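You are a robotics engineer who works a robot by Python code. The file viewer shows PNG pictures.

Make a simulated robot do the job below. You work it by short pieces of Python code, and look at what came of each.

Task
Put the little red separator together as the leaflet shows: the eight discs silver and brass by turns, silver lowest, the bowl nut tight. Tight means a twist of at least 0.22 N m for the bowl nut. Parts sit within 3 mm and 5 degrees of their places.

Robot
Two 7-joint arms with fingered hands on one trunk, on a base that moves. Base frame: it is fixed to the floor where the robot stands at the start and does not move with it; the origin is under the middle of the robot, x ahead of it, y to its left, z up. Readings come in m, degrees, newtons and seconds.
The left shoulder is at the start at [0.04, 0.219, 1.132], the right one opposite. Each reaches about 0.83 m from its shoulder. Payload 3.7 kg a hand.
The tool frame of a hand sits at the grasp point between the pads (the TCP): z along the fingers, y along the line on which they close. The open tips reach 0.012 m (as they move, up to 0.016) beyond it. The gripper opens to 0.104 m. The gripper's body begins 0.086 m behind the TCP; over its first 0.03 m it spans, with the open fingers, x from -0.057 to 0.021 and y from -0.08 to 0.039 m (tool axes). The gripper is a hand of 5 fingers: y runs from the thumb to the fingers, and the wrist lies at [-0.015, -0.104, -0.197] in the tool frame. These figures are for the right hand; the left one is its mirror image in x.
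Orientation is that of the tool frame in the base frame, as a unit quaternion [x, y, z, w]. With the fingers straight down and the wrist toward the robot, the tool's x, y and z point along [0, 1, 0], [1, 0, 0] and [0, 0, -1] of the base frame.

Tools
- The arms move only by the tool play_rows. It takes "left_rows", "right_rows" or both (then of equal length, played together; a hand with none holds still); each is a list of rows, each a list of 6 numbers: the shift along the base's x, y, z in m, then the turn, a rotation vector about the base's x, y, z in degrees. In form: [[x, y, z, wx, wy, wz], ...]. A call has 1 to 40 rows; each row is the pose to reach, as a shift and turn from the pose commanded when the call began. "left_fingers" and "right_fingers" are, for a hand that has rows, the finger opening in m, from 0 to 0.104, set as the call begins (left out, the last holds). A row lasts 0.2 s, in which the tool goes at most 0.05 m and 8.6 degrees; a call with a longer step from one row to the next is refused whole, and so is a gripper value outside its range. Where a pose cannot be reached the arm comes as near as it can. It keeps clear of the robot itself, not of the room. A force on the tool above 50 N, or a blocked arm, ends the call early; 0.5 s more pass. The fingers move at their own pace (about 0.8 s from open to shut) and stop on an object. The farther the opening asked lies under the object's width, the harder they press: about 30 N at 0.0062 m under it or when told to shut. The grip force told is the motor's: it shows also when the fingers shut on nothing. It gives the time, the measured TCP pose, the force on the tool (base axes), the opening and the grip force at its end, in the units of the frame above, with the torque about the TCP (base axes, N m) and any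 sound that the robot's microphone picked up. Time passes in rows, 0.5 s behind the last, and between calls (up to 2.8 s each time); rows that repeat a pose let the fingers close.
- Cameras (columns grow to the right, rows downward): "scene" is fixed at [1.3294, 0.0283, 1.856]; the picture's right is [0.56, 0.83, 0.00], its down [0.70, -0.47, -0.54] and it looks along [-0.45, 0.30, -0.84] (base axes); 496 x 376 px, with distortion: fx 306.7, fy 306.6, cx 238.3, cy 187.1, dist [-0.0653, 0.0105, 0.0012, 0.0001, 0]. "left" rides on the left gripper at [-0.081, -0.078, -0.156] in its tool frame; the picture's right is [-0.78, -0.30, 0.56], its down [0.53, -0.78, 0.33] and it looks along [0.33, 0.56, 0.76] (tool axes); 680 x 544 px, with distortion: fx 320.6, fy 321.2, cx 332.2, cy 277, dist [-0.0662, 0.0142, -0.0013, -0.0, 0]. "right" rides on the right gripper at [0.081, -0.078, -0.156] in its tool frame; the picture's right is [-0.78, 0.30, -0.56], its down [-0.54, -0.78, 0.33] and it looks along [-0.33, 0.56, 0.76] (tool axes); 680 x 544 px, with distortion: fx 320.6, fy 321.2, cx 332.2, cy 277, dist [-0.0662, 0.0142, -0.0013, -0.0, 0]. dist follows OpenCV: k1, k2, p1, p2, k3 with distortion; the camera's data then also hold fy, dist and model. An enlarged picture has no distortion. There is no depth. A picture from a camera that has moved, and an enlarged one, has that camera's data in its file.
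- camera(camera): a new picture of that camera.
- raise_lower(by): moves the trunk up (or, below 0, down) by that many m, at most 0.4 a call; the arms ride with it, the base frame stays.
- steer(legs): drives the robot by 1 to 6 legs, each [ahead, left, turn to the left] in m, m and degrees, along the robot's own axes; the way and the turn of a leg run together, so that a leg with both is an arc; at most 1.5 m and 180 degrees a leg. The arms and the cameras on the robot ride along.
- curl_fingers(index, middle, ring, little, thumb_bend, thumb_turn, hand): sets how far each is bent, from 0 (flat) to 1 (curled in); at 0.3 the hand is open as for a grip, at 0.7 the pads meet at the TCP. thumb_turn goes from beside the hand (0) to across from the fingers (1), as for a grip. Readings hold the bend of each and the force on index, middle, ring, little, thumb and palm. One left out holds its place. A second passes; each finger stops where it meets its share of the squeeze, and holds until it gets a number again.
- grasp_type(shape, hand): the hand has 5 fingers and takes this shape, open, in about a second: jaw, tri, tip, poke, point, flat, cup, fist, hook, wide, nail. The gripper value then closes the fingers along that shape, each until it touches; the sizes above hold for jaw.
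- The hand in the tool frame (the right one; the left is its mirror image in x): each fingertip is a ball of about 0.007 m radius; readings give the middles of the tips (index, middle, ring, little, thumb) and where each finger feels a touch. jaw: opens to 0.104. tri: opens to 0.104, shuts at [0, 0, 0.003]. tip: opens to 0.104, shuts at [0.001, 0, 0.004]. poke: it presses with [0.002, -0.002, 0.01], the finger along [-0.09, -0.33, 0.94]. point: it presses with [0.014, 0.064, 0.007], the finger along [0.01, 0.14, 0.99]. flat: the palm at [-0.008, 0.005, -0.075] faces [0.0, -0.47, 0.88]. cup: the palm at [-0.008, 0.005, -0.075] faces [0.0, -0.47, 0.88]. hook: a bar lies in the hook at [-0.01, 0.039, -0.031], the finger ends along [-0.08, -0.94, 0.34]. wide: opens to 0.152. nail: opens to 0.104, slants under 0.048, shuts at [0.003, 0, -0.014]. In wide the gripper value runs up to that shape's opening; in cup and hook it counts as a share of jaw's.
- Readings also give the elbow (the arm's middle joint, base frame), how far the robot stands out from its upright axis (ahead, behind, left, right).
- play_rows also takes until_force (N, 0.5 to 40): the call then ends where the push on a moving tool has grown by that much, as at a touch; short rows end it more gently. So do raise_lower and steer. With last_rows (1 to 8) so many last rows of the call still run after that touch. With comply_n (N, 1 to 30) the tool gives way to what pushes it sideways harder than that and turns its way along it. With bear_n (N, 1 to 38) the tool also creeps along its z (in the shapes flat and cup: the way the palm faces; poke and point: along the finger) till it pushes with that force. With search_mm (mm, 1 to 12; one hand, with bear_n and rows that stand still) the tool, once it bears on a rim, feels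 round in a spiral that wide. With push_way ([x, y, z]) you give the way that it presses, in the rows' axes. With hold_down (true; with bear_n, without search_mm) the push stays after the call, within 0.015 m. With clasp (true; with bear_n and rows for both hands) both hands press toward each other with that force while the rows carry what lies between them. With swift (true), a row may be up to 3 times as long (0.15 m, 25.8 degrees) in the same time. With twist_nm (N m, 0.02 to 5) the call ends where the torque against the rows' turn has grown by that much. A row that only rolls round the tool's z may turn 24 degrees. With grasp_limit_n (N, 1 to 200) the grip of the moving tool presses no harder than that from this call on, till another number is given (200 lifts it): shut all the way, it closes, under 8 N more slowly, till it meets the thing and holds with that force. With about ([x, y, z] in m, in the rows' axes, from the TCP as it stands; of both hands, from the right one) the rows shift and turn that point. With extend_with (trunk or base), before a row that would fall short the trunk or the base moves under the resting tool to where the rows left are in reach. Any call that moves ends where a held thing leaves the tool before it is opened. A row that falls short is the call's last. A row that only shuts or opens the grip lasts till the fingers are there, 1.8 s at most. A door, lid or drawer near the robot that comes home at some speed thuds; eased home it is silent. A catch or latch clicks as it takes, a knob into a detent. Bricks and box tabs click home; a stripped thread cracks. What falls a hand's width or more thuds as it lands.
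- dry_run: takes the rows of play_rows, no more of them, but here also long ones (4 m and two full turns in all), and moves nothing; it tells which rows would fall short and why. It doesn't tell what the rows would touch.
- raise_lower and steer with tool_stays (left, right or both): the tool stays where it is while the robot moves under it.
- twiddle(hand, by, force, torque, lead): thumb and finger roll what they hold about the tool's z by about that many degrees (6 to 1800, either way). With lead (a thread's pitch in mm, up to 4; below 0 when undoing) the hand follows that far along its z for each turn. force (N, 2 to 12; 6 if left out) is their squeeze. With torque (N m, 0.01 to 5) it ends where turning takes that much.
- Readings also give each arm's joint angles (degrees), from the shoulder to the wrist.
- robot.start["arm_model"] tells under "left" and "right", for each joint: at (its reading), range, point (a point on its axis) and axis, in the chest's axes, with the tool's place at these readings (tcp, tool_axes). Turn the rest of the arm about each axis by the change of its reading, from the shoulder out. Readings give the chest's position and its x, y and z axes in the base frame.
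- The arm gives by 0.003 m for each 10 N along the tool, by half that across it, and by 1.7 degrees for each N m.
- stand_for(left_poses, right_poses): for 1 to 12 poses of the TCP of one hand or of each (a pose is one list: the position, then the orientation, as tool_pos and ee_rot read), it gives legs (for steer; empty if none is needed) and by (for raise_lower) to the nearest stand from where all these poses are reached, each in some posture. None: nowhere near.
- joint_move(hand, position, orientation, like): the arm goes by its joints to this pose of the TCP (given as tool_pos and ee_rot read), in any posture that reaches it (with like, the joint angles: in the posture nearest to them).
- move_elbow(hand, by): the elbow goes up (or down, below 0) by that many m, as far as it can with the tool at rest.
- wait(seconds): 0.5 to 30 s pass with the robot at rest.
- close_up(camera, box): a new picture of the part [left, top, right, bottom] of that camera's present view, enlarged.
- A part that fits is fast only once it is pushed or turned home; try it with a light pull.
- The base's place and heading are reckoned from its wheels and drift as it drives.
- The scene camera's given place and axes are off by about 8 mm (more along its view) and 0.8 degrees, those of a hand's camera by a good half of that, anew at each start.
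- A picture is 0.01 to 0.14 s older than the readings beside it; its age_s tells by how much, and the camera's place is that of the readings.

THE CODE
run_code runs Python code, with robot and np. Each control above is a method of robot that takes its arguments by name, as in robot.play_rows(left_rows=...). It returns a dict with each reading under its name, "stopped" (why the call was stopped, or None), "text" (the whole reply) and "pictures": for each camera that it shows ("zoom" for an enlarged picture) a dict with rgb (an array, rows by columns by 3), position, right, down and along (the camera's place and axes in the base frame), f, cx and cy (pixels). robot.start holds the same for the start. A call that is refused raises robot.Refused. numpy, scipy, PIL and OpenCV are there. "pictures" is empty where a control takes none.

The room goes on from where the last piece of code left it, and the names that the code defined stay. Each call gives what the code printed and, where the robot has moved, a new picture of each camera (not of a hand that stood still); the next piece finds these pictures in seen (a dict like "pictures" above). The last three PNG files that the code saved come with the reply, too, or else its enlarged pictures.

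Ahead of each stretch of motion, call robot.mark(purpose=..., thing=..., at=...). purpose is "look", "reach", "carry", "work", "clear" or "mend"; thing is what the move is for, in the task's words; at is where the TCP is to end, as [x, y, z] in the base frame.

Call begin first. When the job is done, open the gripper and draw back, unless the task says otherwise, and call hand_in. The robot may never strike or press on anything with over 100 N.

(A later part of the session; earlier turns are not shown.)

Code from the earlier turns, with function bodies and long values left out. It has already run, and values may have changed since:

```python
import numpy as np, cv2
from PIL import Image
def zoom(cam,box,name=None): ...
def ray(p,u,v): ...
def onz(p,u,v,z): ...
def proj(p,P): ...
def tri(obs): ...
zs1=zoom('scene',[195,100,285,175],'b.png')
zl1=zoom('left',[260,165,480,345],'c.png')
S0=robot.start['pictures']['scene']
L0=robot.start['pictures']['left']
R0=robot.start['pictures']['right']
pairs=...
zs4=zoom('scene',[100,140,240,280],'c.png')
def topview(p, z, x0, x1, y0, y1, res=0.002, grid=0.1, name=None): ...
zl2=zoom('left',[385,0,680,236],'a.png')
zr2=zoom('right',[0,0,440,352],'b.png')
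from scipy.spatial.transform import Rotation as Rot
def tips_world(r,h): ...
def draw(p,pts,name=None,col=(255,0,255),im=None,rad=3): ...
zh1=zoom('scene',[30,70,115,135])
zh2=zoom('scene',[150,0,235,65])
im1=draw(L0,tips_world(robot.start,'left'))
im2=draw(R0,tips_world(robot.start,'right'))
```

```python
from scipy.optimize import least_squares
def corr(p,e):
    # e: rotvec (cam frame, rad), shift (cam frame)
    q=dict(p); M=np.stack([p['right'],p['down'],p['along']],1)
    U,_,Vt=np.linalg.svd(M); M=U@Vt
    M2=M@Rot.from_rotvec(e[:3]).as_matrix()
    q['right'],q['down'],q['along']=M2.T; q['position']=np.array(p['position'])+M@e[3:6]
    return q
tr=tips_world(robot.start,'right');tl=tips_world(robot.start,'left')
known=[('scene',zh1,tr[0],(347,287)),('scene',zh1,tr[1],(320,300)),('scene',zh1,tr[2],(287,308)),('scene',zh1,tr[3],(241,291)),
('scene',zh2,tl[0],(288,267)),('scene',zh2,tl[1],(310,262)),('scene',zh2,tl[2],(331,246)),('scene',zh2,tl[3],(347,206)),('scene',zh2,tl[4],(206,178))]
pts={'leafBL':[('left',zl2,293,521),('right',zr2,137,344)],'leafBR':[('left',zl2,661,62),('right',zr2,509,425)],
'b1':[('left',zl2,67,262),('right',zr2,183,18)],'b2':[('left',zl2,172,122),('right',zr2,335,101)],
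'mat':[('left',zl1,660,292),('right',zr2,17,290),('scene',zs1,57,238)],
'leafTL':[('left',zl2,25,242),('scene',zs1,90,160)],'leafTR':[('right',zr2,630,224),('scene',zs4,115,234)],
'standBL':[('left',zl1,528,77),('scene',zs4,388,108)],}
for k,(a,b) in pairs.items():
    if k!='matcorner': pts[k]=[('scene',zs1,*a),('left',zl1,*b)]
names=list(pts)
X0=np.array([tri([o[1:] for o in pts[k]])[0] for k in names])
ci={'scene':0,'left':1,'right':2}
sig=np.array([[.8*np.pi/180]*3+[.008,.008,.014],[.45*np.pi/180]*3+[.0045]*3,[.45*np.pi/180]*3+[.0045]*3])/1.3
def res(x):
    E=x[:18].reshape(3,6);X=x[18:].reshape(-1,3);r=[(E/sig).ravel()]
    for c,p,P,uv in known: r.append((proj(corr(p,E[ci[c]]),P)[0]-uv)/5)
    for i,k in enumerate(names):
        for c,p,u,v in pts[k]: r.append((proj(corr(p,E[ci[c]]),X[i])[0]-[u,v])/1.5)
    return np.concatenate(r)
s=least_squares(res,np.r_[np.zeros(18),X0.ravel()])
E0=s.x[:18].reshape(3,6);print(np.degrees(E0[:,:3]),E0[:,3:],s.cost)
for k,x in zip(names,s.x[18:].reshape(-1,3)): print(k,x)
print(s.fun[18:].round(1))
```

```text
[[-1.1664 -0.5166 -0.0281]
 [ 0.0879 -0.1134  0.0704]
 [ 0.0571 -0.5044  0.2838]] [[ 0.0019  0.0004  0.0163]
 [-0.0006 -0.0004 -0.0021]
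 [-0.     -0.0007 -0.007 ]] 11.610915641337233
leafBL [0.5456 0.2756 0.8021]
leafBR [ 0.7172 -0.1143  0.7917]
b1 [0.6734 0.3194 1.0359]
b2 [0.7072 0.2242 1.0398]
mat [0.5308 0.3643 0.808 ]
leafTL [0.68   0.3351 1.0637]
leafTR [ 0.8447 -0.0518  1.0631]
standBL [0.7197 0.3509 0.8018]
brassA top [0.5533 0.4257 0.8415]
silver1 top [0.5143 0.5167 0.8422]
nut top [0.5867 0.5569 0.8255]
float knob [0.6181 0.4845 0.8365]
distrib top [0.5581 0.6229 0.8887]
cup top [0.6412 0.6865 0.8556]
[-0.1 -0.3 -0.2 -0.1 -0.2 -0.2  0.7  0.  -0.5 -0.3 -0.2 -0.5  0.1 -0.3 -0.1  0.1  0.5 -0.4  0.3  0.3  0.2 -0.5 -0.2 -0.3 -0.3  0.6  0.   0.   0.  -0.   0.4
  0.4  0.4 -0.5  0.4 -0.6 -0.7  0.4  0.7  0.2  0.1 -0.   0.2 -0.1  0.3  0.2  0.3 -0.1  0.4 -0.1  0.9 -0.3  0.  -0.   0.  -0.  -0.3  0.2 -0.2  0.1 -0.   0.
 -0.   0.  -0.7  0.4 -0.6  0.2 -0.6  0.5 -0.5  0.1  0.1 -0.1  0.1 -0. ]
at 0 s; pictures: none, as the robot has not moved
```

```python
cS=lambda p:corr(p,E0[0])
S=cS(S0)
for n,uv in {'FR':(77,274),'FL':(259,76),'BL':(357,114)}.items(): print(n,onz(S,*uv,0.80))
zb=zoom('scene',[150,250,250,340]); zbS=cS(zb)
c=[onz(zbS,*uv,0.81) for uv in [(96,182),(245,53),(369,189),(219,335)]]
print(np.array(c)); print([np.linalg.norm(c[i]-c[i-1]) for i in range(4)], np.mean(c,0))
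cen=np.mean(c,0)
for n,uv in {'spindle foot':(207,143),'spindle top':(180,93)}.items():
    o,d=ray(zbS,*uv); t=np.dot(cen[:2]-o[:2],d[:2])/np.dot(d[:2],d[:2]); print(n,o+d*t)
print([np.degrees(np.arctan2(*(c[i]-c[i-1])[1::-1])) for i in range(4)])
topview(S,0.80,0.1,1.4,-0.5,1.2,res=0.0015,name='a.png')
topview(S,0.0,-1.0,1.4,-1.4,1.8,res=0.004,grid=0.2,name='b.png')
zoom('right',[380,100,680,544],'c.png')
```

```text
FR [ 0.7645 -0.2766  0.8   ]
FL [0.2758 0.8538 0.8   ]
BL [0.7574 1.0803 0.8   ]
[[ 0.9926 -0.0541  0.81  ]
 [ 0.9674  0.0985  0.81  ]
 [ 1.1196  0.1259  0.81  ]
 [ 1.1459 -0.0263  0.81  ]]
[np.float64(0.1557292541379655), np.float64(0.15467657335554416), np.float64(0.15464024030145027), np.float64(0.1544208078673133)] [1.0564 0.036  0.81  ]
spindle foot [1.0564 0.0352 0.9474]
spindle top [1.0564 0.0359 1.0694]
[np.float64(-169.7304203330151), np.float64(99.39924474058002), np.float64(10.179522161656607), np.float64(-80.19803352677351)]
at 0 s; pictures: a.png, b.png, c.png
```

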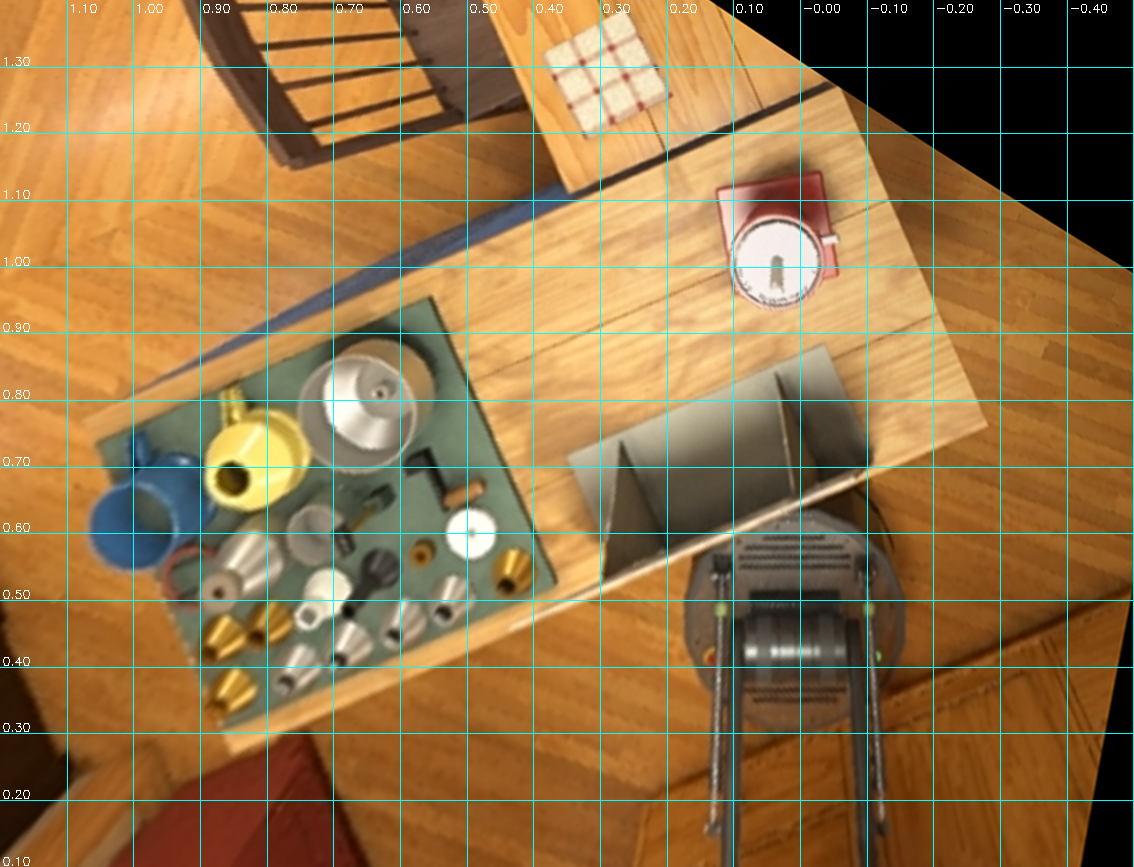

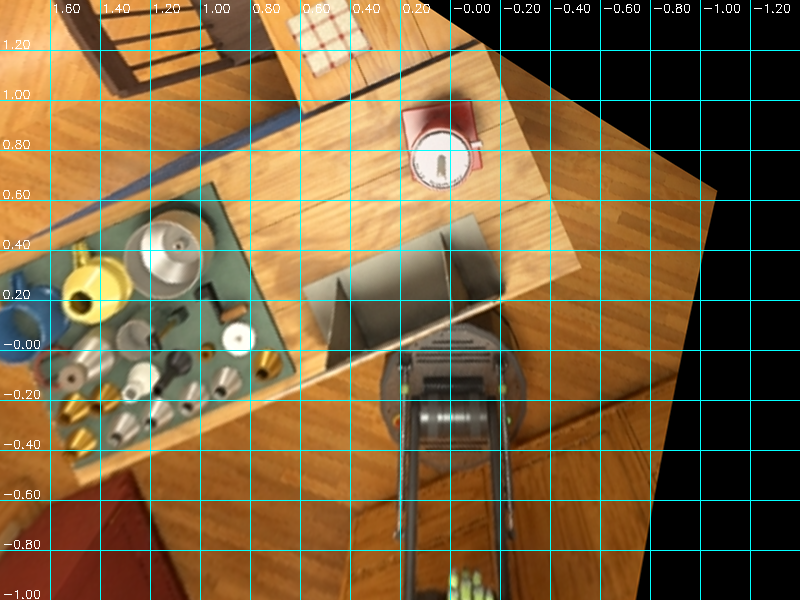

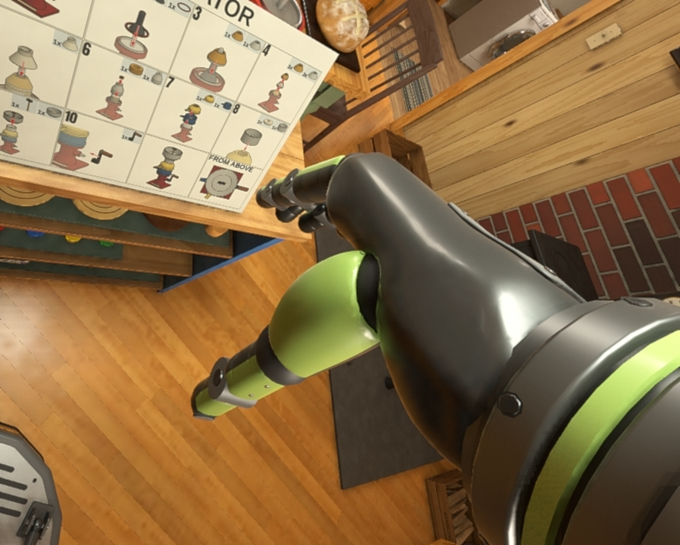

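```python
cL=lambda p:corr(p,E0[1])
za=cL(zoom('left',[360,235,473,326],'a.png'))
zb_=cL(zoom('left',[290,270,403,361],'b.png'))
zc=cL(zoom('left',[270,170,400,274],'c.png'))
print(za['f'])
```

```text
1894.9
at 0 s; pictures: a.png, b.png, c.png
```

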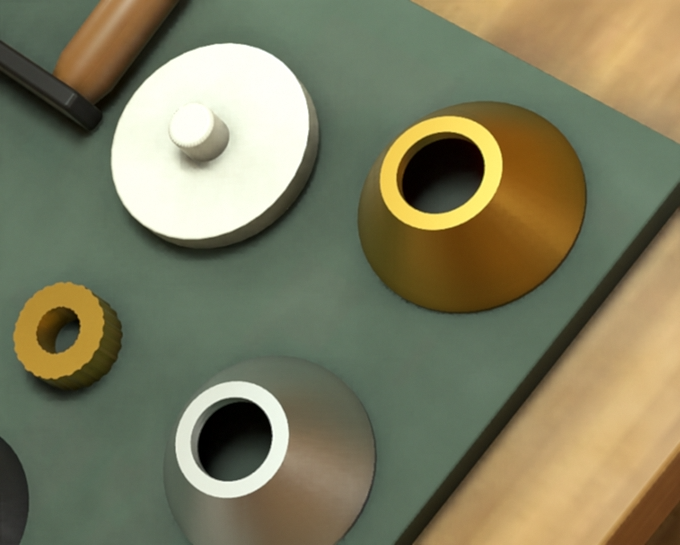

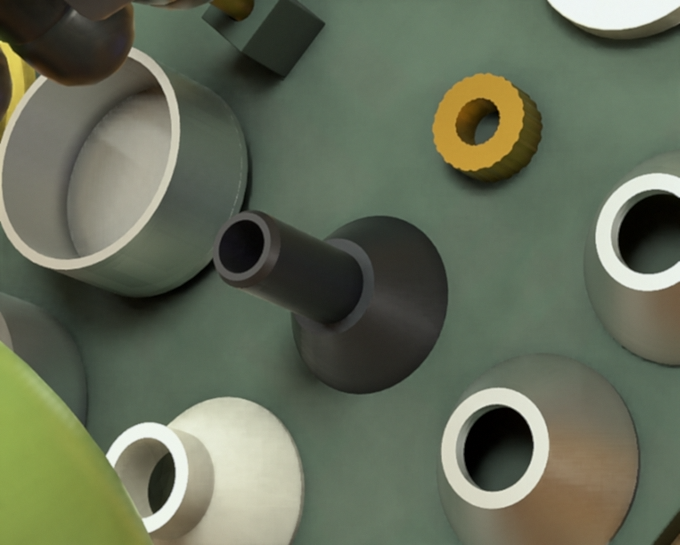

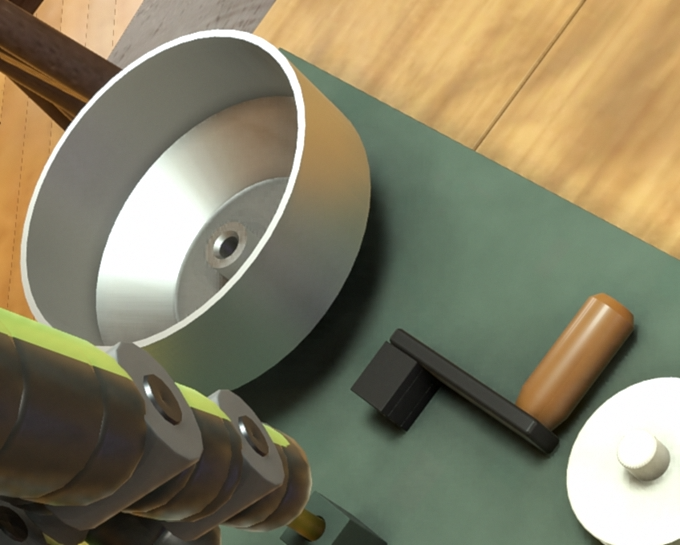

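```python
zd=cS(zoom('scene',[262,80,345,143],'a.png'))
ze=cS(zoom('scene',[222,75,305,138],'b.png'))
zf=cS(zoom('scene',[155,255,238,318],'c.png'))
```

```text
at 0 s; pictures: a.png, b.png, c.png
```

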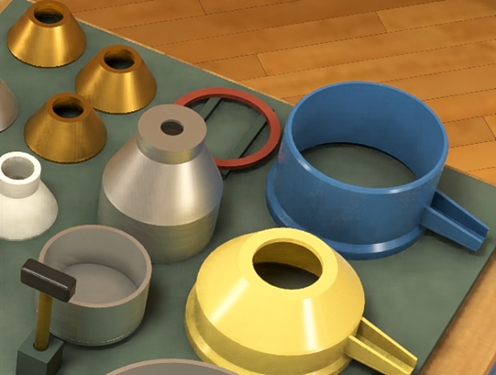

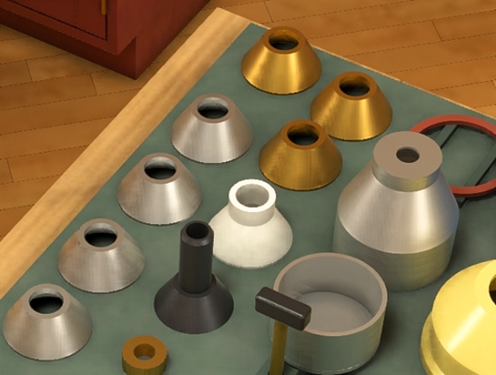

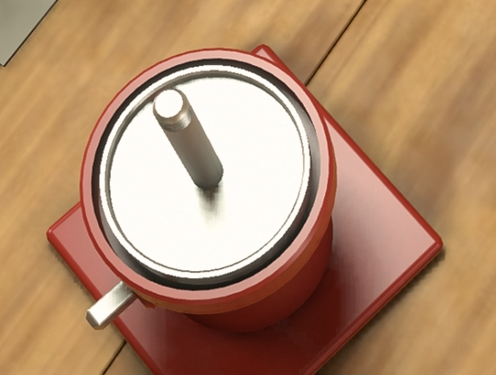

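```python
from scipy.ndimage import map_coordinates, gaussian_filter
def circ(c,r,z,n=72,a0=0,a1=360):
    a=np.radians(np.linspace(a0,a1,n,endpoint=(a1-a0)%360!=0))
    return np.stack([c[0]+r*np.cos(a),c[1]+r*np.sin(a),np.full(n,z)],1)
def fitcirc(p,uvs,z):
    P=np.array([onz(p,u,v,z) for u,v in uvs])
    A=np.c_[2*P[:,:2],np.ones(len(P))];s=np.linalg.lstsq(A,(P[:,:2]**2).sum(1),rcond=None)[0]
    return s[:2],np.sqrt(s[2]+s[:2]@s[:2])
def fit_h(p,uvs,c,z0=0.8,z1=1.2):
    zs=np.linspace(z0,z1,801); d=[np.linalg.norm(fitcirc(p,uvs,z)[0]-c) for z in zs[::8]]
    z=zs[::8][int(np.argmin(d))]; zs=np.linspace(z-.005,z+.005,41); d=[np.linalg.norm(fitcirc(p,uvs,z)[0]-c) for z in zs]
    z=zs[int(np.argmin(d))]; return round(z,4),round(fitcirc(p,uvs,z)[1],4),round(min(d),4)
ZM=0.808
c,r=fitcirc(za,[(358,222),(586,192),(455,312),(488,101),(555,273),(385,283),(555,125)],ZM);print('disc',c,r)
print(fit_h(za,[(380,172),(503,165),(443,115),(438,229)],c),fit_h(za,[(398,175),(485,168),(443,132),(438,213)],c))
c,r=fitcirc(zb_,[(448,292),(381,216),(360,393),(292,320),(420,362),(425,235)],ZM);print('distr',c,r)
print(fit_h(zb_,[(213,250),(280,245),(250,211),(243,287)],c),fit_h(zb_,[(218,248),(264,243),(243,220),(238,273)],c),fit_h(zb_,[(373,280),(342,239),(330,330),(362,315),(362,250)],c))
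c,r=fitcirc(za,[(319,140),(300,197),(260,232),(210,248),(170,243)],ZM);print('float',c,r)
print(fit_h(za,[(111,160),(230,43),(311,125),(190,239),(140,85),(275,200)],c),fit_h(za,[(168,128),(215,122),(192,102),(190,148)],c))
c,r=fitcirc(za,[(122,340),(108,372),(75,390),(112,312)],ZM);print('nut',c,r)
print(fit_h(za,[(14,335),(104,325),(65,283),(55,379)],c),fit_h(za,[(37,332),(80,328),(60,307),(57,353)],c))
c,r=fitcirc(zb_,[(304,487),(240,397),(285,425),(298,525),(195,405)],ZM);print('topdisc',c,r)
print(fit_h(zb_,[(188,470),(150,422),(170,518),(115,442),(180,440)],c),fit_h(zb_,[(175,470),(148,436),(160,508),(122,455)],c))
c,r=fitcirc(zb_,[(247,165),(225,255),(160,295),(230,110),(195,283)],ZM);print('cup',c,r)
print(fit_h(zb_,[(180,130),(140,50),(60,269),(0,175),(150,215),(20,240)],c))
```

```text
disc [0.5561 0.4265] 0.03467393400121512
(np.float64(0.8365), np.float64(0.0182), np.float64(0.0001)) (np.float64(0.8358), np.float64(0.0129), np.float64(0.0001))
distr [0.5604 0.6254] 0.03066397069435346
(np.float64(0.882), np.float64(0.0124), np.float64(0.0001)) (np.float64(0.8848), np.float64(0.0086), np.float64(0.0001)) (np.float64(0.8308), np.float64(0.0154), np.float64(0.0008))
float [0.6224 0.4856] 0.035203164631258436
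(np.float64(0.8178), np.float64(0.0353), np.float64(0.0002)) (np.float64(0.8305), np.float64(0.0083), np.float64(0.0001))
nut [0.5881 0.5586] 0.015956853484948835
(np.float64(0.823), np.float64(0.0168), np.float64(0.0002)) (np.float64(0.8232), np.float64(0.0081), np.float64(0.0004))
topdisc [0.527  0.7037] 0.0347428081715657
(np.float64(0.851), np.float64(0.0179), np.float64(0.0002)) (np.float64(0.8508), np.float64(0.0126), np.float64(0.0003))
cup [0.6444 0.6877] 0.040008848430256955
(np.float64(0.8548), np.float64(0.0411), np.float64(0.0018))
at 0 s; pictures: none, as the robot has not moved
```

```python
AM=robot.start['arm_model']
def fk(h,q):
    m=AM[h];R=np.eye(3);t=np.zeros(3);P=[]
    for i in range(7):
        ax=np.array(m['axis'][i]);ax/=np.linalg.norm(ax);pt=np.array(m['point'][i])
        P.append(R@pt+t)
        Ri=Rot.from_rotvec(ax*np.radians(q[i]-m['at'][i])).as_matrix()
        t=R@(pt-Ri@pt)+t;R=R@Ri
    T=np.array(m['tool_axes']).T;U,_,Vt=np.linalg.svd(T)
    return R@np.array(m['tcp'])+t,R@(U@Vt),np.array(P)
HB=23.4
nB=np.array([np.cos(np.radians(HB)),np.sin(np.radians(HB))]);tB=np.array([nB[1],-nB[0]])
def AB(p): return np.array([np.dot(p[:2],tB),np.dot(p[:2],nB)])
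def XY(a,b): return a*tB+b*nB
R0d=np.array([[0,1,0],[1,0,0],[0,0,-1.]]).T
def ori(yaw,tilt=0,pitch=0,h='right'):
    # yaw: world heading of tool y; tilt: hand leans to its little-finger side; pitch: hand leans back (tips forward)
    s=1 if h=='right' else -1
    return Rot.from_euler('z',yaw,degrees=True).as_matrix()@Rot.from_euler('y',-pitch,degrees=True).as_matrix()@Rot.from_euler('x',s*tilt,degrees=True).as_matrix()@R0d
print(ori(0,30)@np.array([-0.015,-0.104,-0.197]))
def chest(base,z=1.2316):
    return np.array([base[0],base[1],z]),Rot.from_euler('z',base[2],degrees=True).as_matrix()
def ik(h,p,R,base,q0,z=1.2316,w=0.002):
    c,Rc=chest(base,z);pl=Rc.T@(np.array(p)-c);Rl=Rc.T@R
    lo,hi=np.array(AM[h]['range']).T;q0=np.clip(q0,lo+1,hi-1)
    def f(q):
        a,b,_=fk(h,q);return np.r_[(a-pl)*100,Rot.from_matrix(b@Rl.T).as_rotvec()*20,(q-q0)*w]
    s=least_squares(f,q0,bounds=(lo,hi))
    a,b,P=fk(h,s.x);return s.x,np.linalg.norm(s.fun[:6]),P@Rc.T+c
print(fk('right',np.zeros(7))[2], fk('right',np.zeros(7))[:2])
parts0={}
for k,uv,z in [('silver1',(46,298),.836),('silver2',(100,235),.836),('silver3',(160,168),.836),('silver4',(212,107),.836),('brassD',(283,38),.836),('brassC',(355,84),.836),('brassB',(302,133),.836),('topdisc',(252,193),.851),('distr',(197,231),.884),('hood',(408,155),.908),('cup',(330,285),.855),('nut',(144,351),.823)]:
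    parts0[k]=onz(ze,*uv,z);print(k,parts0[k],AB(parts0[k]))
for k,uv,z in [('ring',(225,127),.82),('blue',(366,135),.875),('yellow',(287,261),.875)]:
    parts0[k]=onz(zd,*uv,z);print(k,parts0[k],AB(parts0[k]))
for k,p in [('brassA',[.5561,.4265]),('float',[.6224,.4856]),('sep',[1.0564,.036])]: parts0[k]=np.array(p);print(k,AB(np.array(p)))
```

```text
[-0.104  -0.1115  0.1631]
[[ 0.0385 -0.1529  0.0003]
 [ 0.0385 -0.2215  0.0001]
 [ 0.0386 -0.2212 -0.095 ]
 [ 0.0589 -0.2208 -0.3171]
 [ 0.039  -0.2205 -0.4108]
 [ 0.0392 -0.2201 -0.6099]
 [ 0.0394 -0.22   -0.6648]] (array([ 0.0043, -0.2046, -0.8303]), array([[-0.0001,  0.7995, -0.6007],
       [ 1.    ,  0.0014,  0.0018],
       [ 0.0022, -0.6007, -0.7995]]))
silver1 [0.5091 0.5205 0.836 ] [-0.2755  0.6739]
silver2 [0.4772 0.5909 0.836 ] [-0.3528  0.6727]
silver3 [0.4427 0.6716 0.836 ] [-0.4405  0.673 ]
silver4 [0.4084 0.7472 0.836 ] [-0.5236  0.6715]
brassD [0.3731 0.8461 0.836 ] [-0.6283  0.6784]
brassC [0.4522 0.861  0.836 ] [-0.6106  0.757 ]
brassB [0.4742 0.7896 0.836 ] [-0.5363  0.7488]
topdisc [0.5187 0.7056 0.851 ] [-0.4416  0.7562]
distr [0.5545 0.6262 0.884 ] [-0.3544  0.7576]
hood [0.598  0.7865 0.908 ] [-0.4843  0.8612]
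cup [0.6323 0.6939 0.855 ] [-0.3857  0.8559]
nut [0.5849 0.5587 0.823 ] [-0.2805  0.7587]
ring [0.5533 0.8936 0.82  ] [-0.6003  0.8627]
blue [0.6626 0.9316 0.875 ] [-0.5919  0.9781]
yellow [0.7286 0.7947 0.875 ] [-0.44    0.9843]
brassA [-0.1706  0.6797]
float [-0.1985  0.7641]
sep [0.3865 0.9838]
at 0 s; pictures: none, as the robot has not moved
```

```python
def stand(a,b,psi): return np.r_[XY(a,b),HB+psi]
def leaf_dist(P):
    P=np.atleast_2d(P);a=P[:,:2]@tB;b=P[:,:2]@nB;z=P[:,2]
    d=np.array([0.757-0.61,1.064-0.80]);L=np.linalg.norm(d);d/=L
    s=np.clip((b-0.61)*d[0]+(z-0.8)*d[1],0,L);ac=np.clip(a,-0.04,0.394)
    return np.sqrt((a-ac)**2+(b-0.61-s*d[0])**2+(z-0.8-s*d[1])**2)
def arm_clear(P,p):
    pts=np.vstack([np.linspace(P[1],P[3],8),np.linspace(P[3],P[5],8),np.linspace(P[5],p,6)])
    return leaf_dist(pts).min()
def swivel(h,p,R,base,z=1.2316):
    out=[]
    for q3 in range(-140,141,15):
        best=None
        for seed in ([70,20,q3,80,-90,80,-90],[40,40,q3,70,0,-60,0],[60,30,q3,70,90,-70,80]):
            c,Rc=chest(base,z);pl=Rc.T@(np.array(p)-c);Rl=Rc.T@R
            lo,hi=np.array(AM[h]['range']).T
            def f(q):
                a,b,_=fk(h,q);return np.r_[(a-pl)*100,Rot.from_matrix(b@Rl.T).as_rotvec()*20,(q[2]-q3)*.1]
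            s=least_squares(f,np.array(seed,float),bounds=(lo,hi),max_nfev=40)
            if s.cost<0.01:
                P=fk(h,s.x)[2]@Rc.T+c;print(s.x.round(0),'elbow',AB(P[3]).round(2),P[3][2].round(2),'clear',arm_clear(P,p).round(3));break
print('sep low');swivel('right',[1.0564,.036,0.967],ori(HB-10,30),stand(0.08,0.28,30))
print('distr');swivel('right',[.5604,.6254,0.87],ori(HB+20,30),stand(-0.35,0.28,30))
```

```text
sep low
[ 123.   94. -140.   77.  -74.   28. -156.] elbow [0.53 0.58] 1.21 clear 0.136
[ 107.   93. -125.   77.  -71.   27. -157.] elbow [0.53 0.59] 1.22 clear 0.137
[  90.   92. -110.   77.  -69.   26. -158.] elbow [0.53 0.59] 1.22 clear 0.138
[  75.   92.  -95.   77.  -68.   25. -158.] elbow [0.52 0.59] 1.23 clear 0.138
[  59.   92.  -80.   77.  -67.   25. -159.] elbow [0.52 0.59] 1.23 clear 0.138
[  43.   93.  -65.   77.  -65.   24. -160.] elbow [0.52 0.59] 1.23 clear 0.138
[  26.   93.  -50.   77.  -63.   23. -161.] elbow [0.52 0.59] 1.24 clear 0.139
[   9.   94.  -35.   77.  -59.   22. -163.] elbow [0.52 0.6 ] 1.25 clear 0.139
[ -12.   98.  -20.   77.  -44.   18. -172.] elbow [0.51 0.6 ] 1.27 clear 0.141
[  -4.   61.   25.   77. -108.   57. -157.] elbow [0.49 0.57] 1.09 clear 0.104
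[  15.   42.   40.   77. -132.   78. -170.] elbow [0.41 0.6 ] 1.02 clear 0.058
[ 32.  30.  55.  77.  26. -90.  -6.] elbow [0.33 0.64] 1.01 clear 0.018
[ 48.  22.  70.  77.   4. -94. -23.] elbow [0.26 0.68] 1.05 clear 0.018
[ 64.  19.  85.  77. -17. -92. -39.] elbow [0.23 0.71] 1.1 clear 0.048
[ 80.  20. 100.  77. -36. -85. -54.] elbow [0.22 0.74] 1.18 clear 0.098
[ 96.  24. 115.  77. -53. -73. -66.] elbow [0.24 0.74] 1.25 clear 0.124
[112.  34. 130.  77. -71. -57. -75.] elbow [0.29 0.73] 1.32 clear 0.139
distr
[  95.   68. -140.  119.   -4.  -27.  137.] elbow [0.01 0.68] 1.23 clear 0.112
[  83.   72. -125.  119.    5.  -27.  124.] elbow [0.02 0.67] 1.21 clear 0.107
[  70.   74. -110.  119.   11.  -27.  114.] elbow [0.03 0.66] 1.19 clear 0.104
[  57.   75.  -95.  119. -164.   28.  -74.] elbow [0.04 0.65] 1.17 clear 0.103
[  44.   75.  -80.  119. -159.   29.  -81.] elbow [0.05 0.64] 1.16 clear 0.103
[  31.   74.  -65.  119. -155.   31.  -88.] elbow [0.05 0.63] 1.14 clear 0.102
[  18.   71.  -50.  119. -151.   33.  -96.] elbow [0.05 0.61] 1.12 clear 0.102
[   6.   67.  -35.  119. -146.   37. -106.] elbow [0.05 0.59] 1.1 clear 0.103
[  -3.   58.  -20.  119. -141.   43. -119.] elbow [0.05 0.56] 1.06 clear 0.107
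[  -8.   42.   -5.  119. -138.   54. -137.] elbow [0.01 0.52] 1.0 clear 0.12
[  -7.   20.   10.  119. -141.   70. -158.] elbow [-0.07  0.46] 0.93 clear 0.151
[ -0.  -3.  25. 119.  31. -85.   1.] elbow [-0.19  0.43] 0.91 clear 0.174
[ 10. -19.  40. 119.  20. -94. -18.] elbow [-0.29  0.44] 0.94 clear 0.174
at 0 s; pictures: none, as the robot has not moved
```

```python
r=robot.dry_run(right_rows=[[0.0,-0.1,-0.1,0,0,0],[0.03,-0.3,-0.38,30,0,0]])
print(r.keys());print(r['text'])
Rq=lambda R:Rot.from_matrix(R).as_quat().tolist()
r=robot.stand_for(right_poses=[[.5604,.6254,0.87]+Rq(ori(HB,30)),[1.0564,.036,0.967]+Rq(ori(HB-30,30))])
print(r['text'])
print([m for m in dir(robot) if not m.startswith('_')])
```

```text
dict_keys(['stopped', 'text', 'every row is in reach', 'right fingertips at the last pose, as now bent (base frame)', 'pictures'])
every row is in reach
right fingertips at the last pose, as now bent (base frame): [[0.513, -0.285, 0.772], [0.514, -0.3, 0.763], [0.514, -0.316, 0.758], [0.512, -0.339, 0.766], [0.396, -0.291, 0.77]]
legs: [[0.3, 0.075, 0.0], [0.0, 0.0, 60.0]]
by: 0.0
['Refused', 'start']
at 0 s; pictures: scene
```

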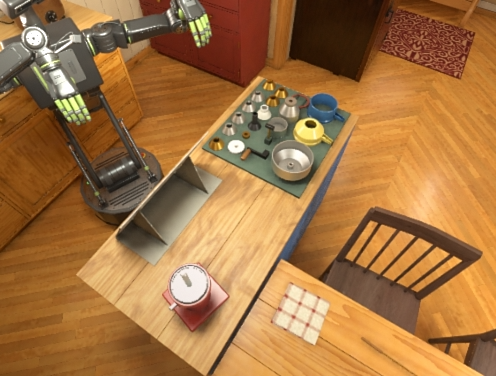

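```python
import pickle
LOG=[]; last=dict(robot.start)
def rec(r,show=True):
    global last
    for k,v in r.items():
        if k not in('pictures',): last[k]=v
    LOG.append({k:v for k,v in r.items() if k!='pictures'})
    if show: brief(r)
    return r
def brief(r,h='right'):
    g=lambda k:np.array(r[k]) if k in r else None
    print('t',r.get('t'),'stop:',r.get('stopped'),'| pos',g(h+'_tool_pos'),'F',g(h+'_ft_force'),'w',r.get(h+'_width'),'gf',r.get(h+'_grasp_force'))
    if h+'_elbow' in r: print('   q',g(h+'_joint angles'),'elbow AB',AB(g(h+'_elbow')).round(3),g(h+'_elbow')[2],'base',r.get('robot x, y, heading'),'chest z',r['chest position'][2])
def pose(h='right'): return np.array(last[h+'_tool_pos']),Rot.from_quat(last[h+'_ee_rot']).as_matrix()
def base(): return np.array(last['robot x, y, heading'],float)
def leg_to(cur,tgt):
    th=np.radians(tgt[2]-cur[2]);d=Rot.from_euler('z',-cur[2],degrees=True).apply([tgt[0]-cur[0],tgt[1]-cur[1],0])[:2]
    V=np.eye(2) if abs(th)<1e-6 else np.array([[np.sin(th),np.cos(th)-1],[1-np.cos(th),np.sin(th)]])/th
    v=np.linalg.solve(V,d);return [float(v[0]),float(v[1]),float(np.degrees(th))]
def mark(p,t,at): robot.mark(purpose=p,thing=t,at=[round(float(x),4) for x in at])
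mark('reach','sealing ring',[0.553,0.894,0.82])
rec(robot.raise_lower(by=0.09))
tgt=stand(-0.62,0.25,0);mid=np.array([0.0,0.33,HB])
legs=[leg_to(base(),mid),leg_to(mid,tgt)];print(legs,tgt)
r=rec(robot.steer(legs=legs));print(r['text'])
```

```text
t 1.7 stop: None | pos [0.4272 0.0081 1.2403] F [ 0.  -0.6  0.3] w 0.1039 gf 0.0
   q [114.   16.2 -74.  102.7 -99.8 104.5 -96.4] elbow AB [0.394 0.179] 1.3541 base [-0.0014, 0.0004, -0.1] chest z 1.221
[[0.06840665271928958, 0.3247991938737675, 23.5], [0.11894119609052242, 0.31714097352428616, 0.0]] [-0.0168  0.6683 23.4   ]
t 6.8 stop: None | pos [0.3767 0.8378 1.2402] F [-0.5  0.1  0.1] w 0.1039 gf 0.1
   q [114.1  16.2 -74.  102.7 -99.7 104.5 -96.5] elbow AB [-0.321  0.569] 1.3514 base [-0.0115, 0.6597, 23.2] chest z 1.2201
t: 6.8
left_tool_pos: [0.1295, 1.238, 1.287]
left_ee_rot: [0.551, 0.835, -0.001, 0.0]
left_ft_force: [0.1, -1.3, 0.7]
left_moment: [0.0, -0.02, -0.01]
left_width: 0.1039
left_grasp_force: 0.0
left_shape: jaw
left_bend: [0.3, 0.3, 0.3, 0.3, 0.3, 0.97]
left_finger forces: [0.0, 0.0, 0.0, 0.0, 0.1, 0.0]
left_fingertips: [[-0.0054, 0.0575, 0.0031], [0.011, 0.0592, 0.0038], [0.0282, 0.0602, -0.001], [0.0432, 0.0572, -0.0202], [0.0006, -0.0585, 0.002]]
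left_joint angles: [81.6, 77.7, -20.2, 98.3, 84.3, -115.9, 13.8]
left_elbow: [-0.1146, 1.1941, 1.2262]
right_tool_pos: [0.3767, 0.8378, 1.2402]
right_ee_rot: [0.55, 0.835, -0.001, 0.0]
right_ft_force: [-0.5, 0.1, 0.1]
right_moment: [0.0, 0.0, 0.02]
right_width: 0.1039
right_grasp_force: 0.1
right_shape: jaw
right_bend: [0.3, 0.3, 0.3, 0.3, 0.3, 0.97]
right_finger forces: [0.0, 0.1, 0.0, 0.0, 0.1, 0.0]
right_fingertips: [[0.0061, 0.058, 0.0035], [-0.0108, 0.0594, 0.0036], [-0.0282, 0.0591, -0.0002], [-0.0422, 0.0569, -0.0188], [0.0005, -0.0589, 0.0026]]
right_joint angles: [114.1, 16.2, -74.0, 102.7, -99.7, 104.5, -96.5]
right_elbow: [0.3944, 0.5208, 1.3514]
trunk travel left (down, up): [-0.458, 0.014]
robot x, y, heading: [-0.0115, 0.6597, 23.2]
stands out: [0.503, 0.3, 0.595, 0.347]
chest position: [-0.011, 0.6665, 1.2201]
chest axes: [[0.9193, 0.3935, -0.0021], [-0.3935, 0.9193, -0.0027], [0.0008, 0.0033, 1.0]]
at 7 s; pictures: scene, right, left
```

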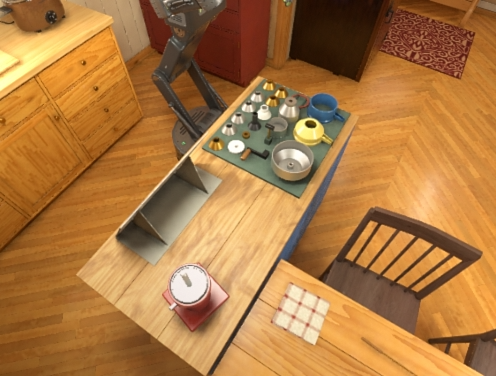

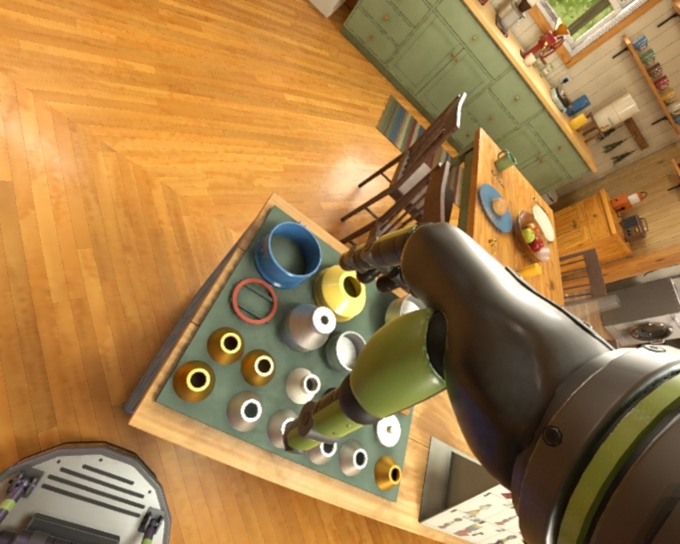

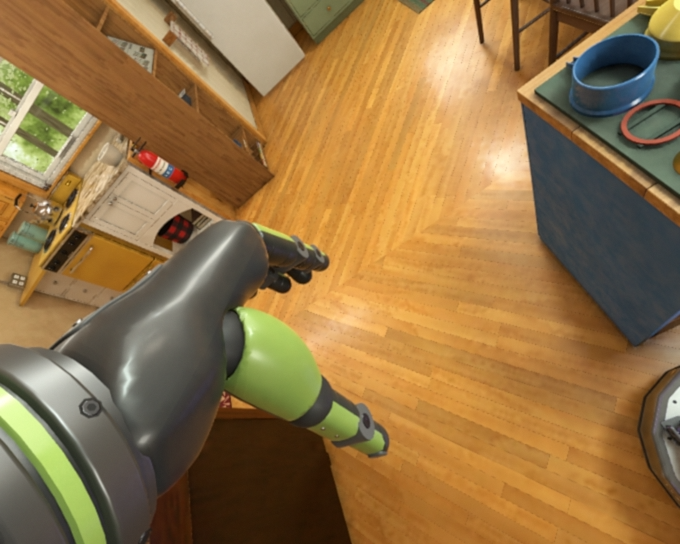

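```python
cR=lambda p:corr(p,E0[2])
V1={k:seen[k] for k in seen}
z1=zoom('right',[200,255,313,346],'a.png')
z2=zoom('left',[567,20,680,165],'b.png')
z3=zoom('right',[160,200,420,440],'c.png')
```

```text
at 7 s; pictures: a.png, b.png, c.png
```

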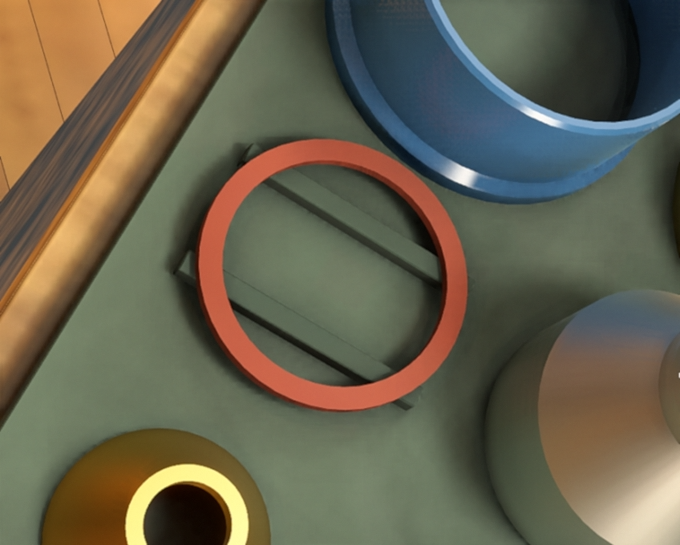

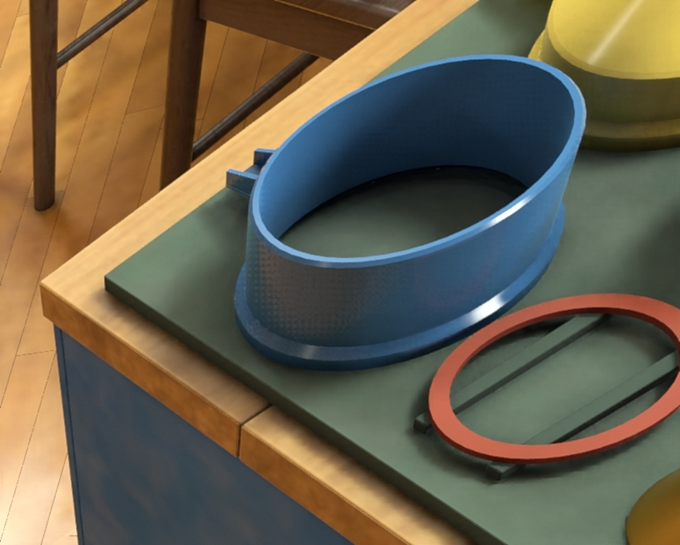

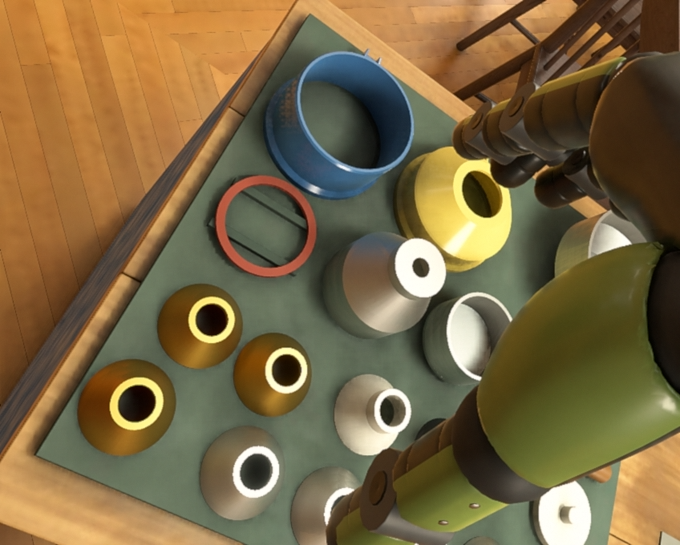

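```python
def lab(p):
    if '_lab' not in p:
        L=cv2.cvtColor(p['rgb'],cv2.COLOR_RGB2LAB).astype(np.float32);L[...,1:]*=1.5
        p['_lab']=cv2.GaussianBlur(L,(0,0),1.0)
    return p['_lab']
def edges(p,P,T,rng):
    uv=proj(p,P);t=proj(p,P+T*1e-4)-uv;t/=np.linalg.norm(t,axis=1,keepdims=True)+1e-12;n=np.c_[-t[:,1],t[:,0]]
    s=np.arange(-rng-1,rng+1.01,0.5);L=lab(p);acc=0
    for k in(-1.5,0,1.5):
        U=(uv[:,0:1]+n[:,0:1]*s+k*t[:,0:1]).astype(np.float32);V=(uv[:,1:2]+n[:,1:2]*s+k*t[:,1:2]).astype(np.float32)
        acc=acc+cv2.remap(L,U,V,cv2.INTER_LINEAR,borderMode=cv2.BORDER_REPLICATE)/3
    g=np.linalg.norm(acc[:,2:]-acc[:,:-2],axis=2);ss=s[1:-1]
    sc=np.sqrt(g)*np.exp(-0.5*(ss/(rng*1.0))**2);pk=np.zeros_like(g,bool);pk[:,1:-1]=(g[:,1:-1]>=g[:,2:])&(g[:,1:-1]>=g[:,:-2])
    i=np.clip(np.argmax(sc*pk,1),1,g.shape[1]-2);j=np.arange(len(P))
    a,b,c=g[j,i-1],g[j,i],g[j,i+1];off=np.clip(0.5*(a-c)/(a-2*b+c-1e-9),-1,1)*0.5
    h,w=L.shape[:2];ok=(uv[:,0]>3)&(uv[:,0]<w-4)&(uv[:,1]>3)&(uv[:,1]<h-4)&(b>1.5)&pk[j,i]
    return uv+n*(ss[i]+off)[:,None],n,ok
def efit(views,model,x0,sig=None,rngs=(14,9,6,4,3,2.5),name=None,verbose=True):
    # model(x,k,p)->(P,T,mask); views: list of pictures
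    x=np.array(x0,float);x00=x.copy();sig=np.full(len(x),1.0) if sig is None else np.array(sig,float)
    for rng in rngs:
        obs=[]
        for k,p in enumerate(views):
            P,T,m=model(x,k,p);e,n,ok=edges(p,P,T,rng);obs.append((e,n,ok&m))
        def f(y):
            r=[((proj(p,model(y,k,p)[0])-e)*n).sum(1)[ok] for k,(p,(e,n,ok)) in enumerate(zip(views,obs))]
            r=np.concatenate(r);c=max(rng/5,.6);r=np.sign(r)*c*np.sqrt(np.log1p((r/c)**2))
            return np.r_[r,(y-x00)/sig]
        s=least_squares(f,x,x_scale=np.minimum(sig,0.01),max_nfev=15);x=s.x
    out=[];st=[]
    for k,(p,(e,n,ok)) in enumerate(zip(views,obs)):
        P,T,m=model(x,k,p);r=((proj(p,P)-e)*n).sum(1);good=ok&(np.abs(r)<1.2);st.append((int(good.sum()),int(m.sum()),round(float(np.sqrt(np.mean(r[good]**2))) if good.any() else 9,2)))
        if name:
            im=draw(p,P[good],col=(0,255,0),rad=1) if good.any() else np.ascontiguousarray(p['rgb'].copy())
            if (m&~good).any(): draw(p,P[m&~good],col=(255,0,255),im=im,rad=1)
            out.append(im)
    if name:
        H=max(i.shape[0] for i in out);Image.fromarray(np.hstack([np.pad(i,((0,H-i.shape[0]),(0,0),(0,0))) for i in out])).save(name)
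    if verbose: print('fit',x,st)
    return x,st
def axisR(tx,ty): return Rot.from_rotvec([tx,ty,0]).as_matrix()
def rev(c,Ra,circles,p,prof=None,n=60):
    # circles: (r,h,mode) mode: 'all','near','far','vis'; prof: [(r,h)...] outer profile for self-occlusion
    a=np.linspace(0,2*np.pi,n,endpoint=False);u=np.c_[np.cos(a),np.sin(a),0*a];t=np.c_[-np.sin(a),np.cos(a),0*a]
    cam=Ra.T@(np.array(p['position'])-c);Ps=[];Ts=[];Ms=[]
    for r,h,mode in circles:
        P=u*r+[0,0,h];d=cam-P;d/=np.linalg.norm(d,axis=1,keepdims=True);f=(d*u).sum(1)
        if mode=='all': m=np.ones(n,bool)
        elif mode=='near': m=f>0.02
        elif mode=='far': m=f<-0.02
        else:
            pr=np.array(prof);Q=P[:,None]+d[:,None]*np.linspace(0.002,0.2,100)[None,:,None]
            m=~(np.hypot(Q[...,0],Q[...,1])<np.interp(Q[...,2],pr[:,1],pr[:,0],left=0,right=0)-1e-4).any(1)
        Ps.append(P);Ts.append(t);Ms.append(m)
    return np.vstack(Ps)@Ra.T+c,np.vstack(Ts)@Ra.T,np.concatenate(Ms)
I3=np.eye(3)
a1=cR(z1);a2=cL(z2)
c,r=fitcirc(a1,[(197,260),(467,285),(330,139),(340,411)],0.82);print(c,r,fitcirc(a1,[(222,260),(444,285),(330,161),(340,386)],0.82))
print(fitcirc(a2,[(429,403),(610,293),(540,462),(480,330)],0.82))
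ringm=lambda x,k,p:rev(np.array([x[0],x[1],x[2]]),I3,[(x[3],0,'all'),(x[4],0,'all')],p)
x,_=efit([a1],ringm,[c[0],c[1],0.82,r,r-0.008],sig=[1,1,1e-5,1,1],rngs=(6,4,3,2),name='a.png')
c2,r2=fitcirc(a2,[(429,403),(610,293),(540,459),(480,330)],0.82)
x2,_=efit([a2],ringm,[c2[0],c2[1],0.82,r,r-0.008],sig=[1,1,1e-5,1,1],rngs=(6,4,3,2),name='b.png')
a3=cR(z3)
for k,uv in {'brassD':(136,403),'brassC':(212,319),'brassB':(286,369),'silver4':(257,471)}.items(): print(k,onz(a3,*uv,0.836),parts0[k])
```

```text
[0.5581 0.8845] 0.046738806463614384 (array([0.558 , 0.8847]), np.float64(0.03855384084926418))
(array([0.5611, 0.885 ]), np.float64(0.04749166048185013))
fit [0.5584 0.8845 0.82   0.0465 0.0389] [(120, 120, 0.29)]
fit [0.5625 0.8856 0.82   0.0465 0.0388] [(100, 120, 0.24)]
brassD [0.3827 0.8395 0.836 ] [0.3731 0.8461 0.836 ]
brassC [0.4625 0.8519 0.836 ] [0.4522 0.861  0.836 ]
brassB [0.4837 0.7817 0.836 ] [0.4742 0.7896 0.836 ]
silver4 [0.4168 0.74   0.836 ] [0.4084 0.7472 0.836 ]
at 7 s; pictures: a.png, b.png
```

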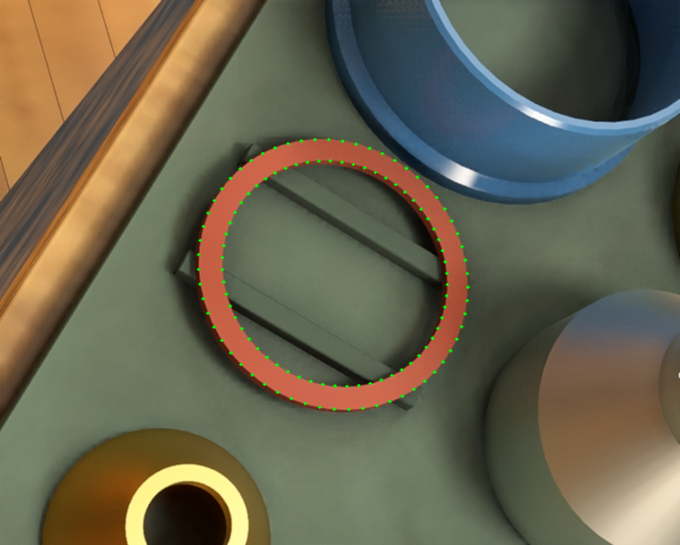

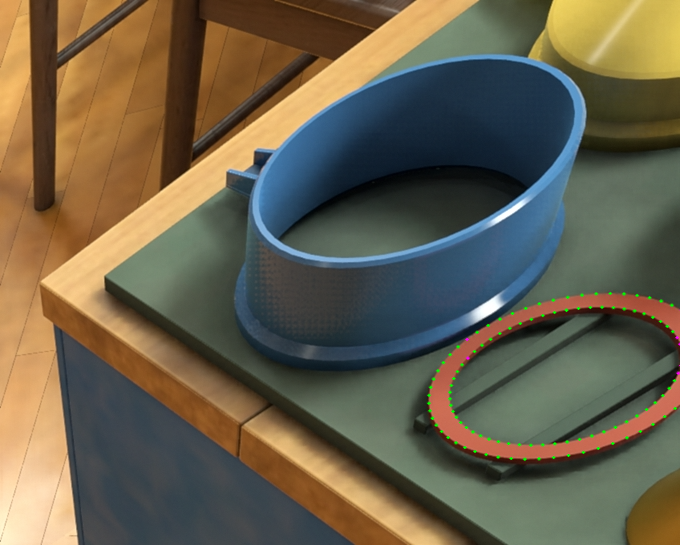

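```python
im=cv2.resize(zf['rgb'],None,fx=2.4,fy=2.4,interpolation=cv2.INTER_CUBIC);Image.fromarray(im).save('a.png')
c=np.array([1.0564,.036])
# radial profile at plate height
for z in (0.947,):
    rs=np.arange(0.04,0.066,0.0005)
    rows=[]
    for a in range(0,360,30):
        P=np.c_[c[0]+rs*np.cos(np.radians(a)),c[1]+rs*np.sin(np.radians(a)),np.full(len(rs),z)]
        uv=proj(zf,P).astype(np.float32);rows.append(cv2.remap(zf['rgb'],uv[None,:,0],uv[None,:,1],cv2.INTER_LINEAR)[0])
    im=cv2.resize(np.array(rows),None,fx=16,fy=30,interpolation=cv2.INTER_NEAREST)
    for i,r_ in enumerate(rs):
        if i%4==0: cv2.putText(im,'%d'%round(r_*1000),(i*16,12),0,0.4,(0,255,0),1)
    Image.fromarray(im).save('b.png')
```

```text
at 7 s; pictures: a.png, b.png
```

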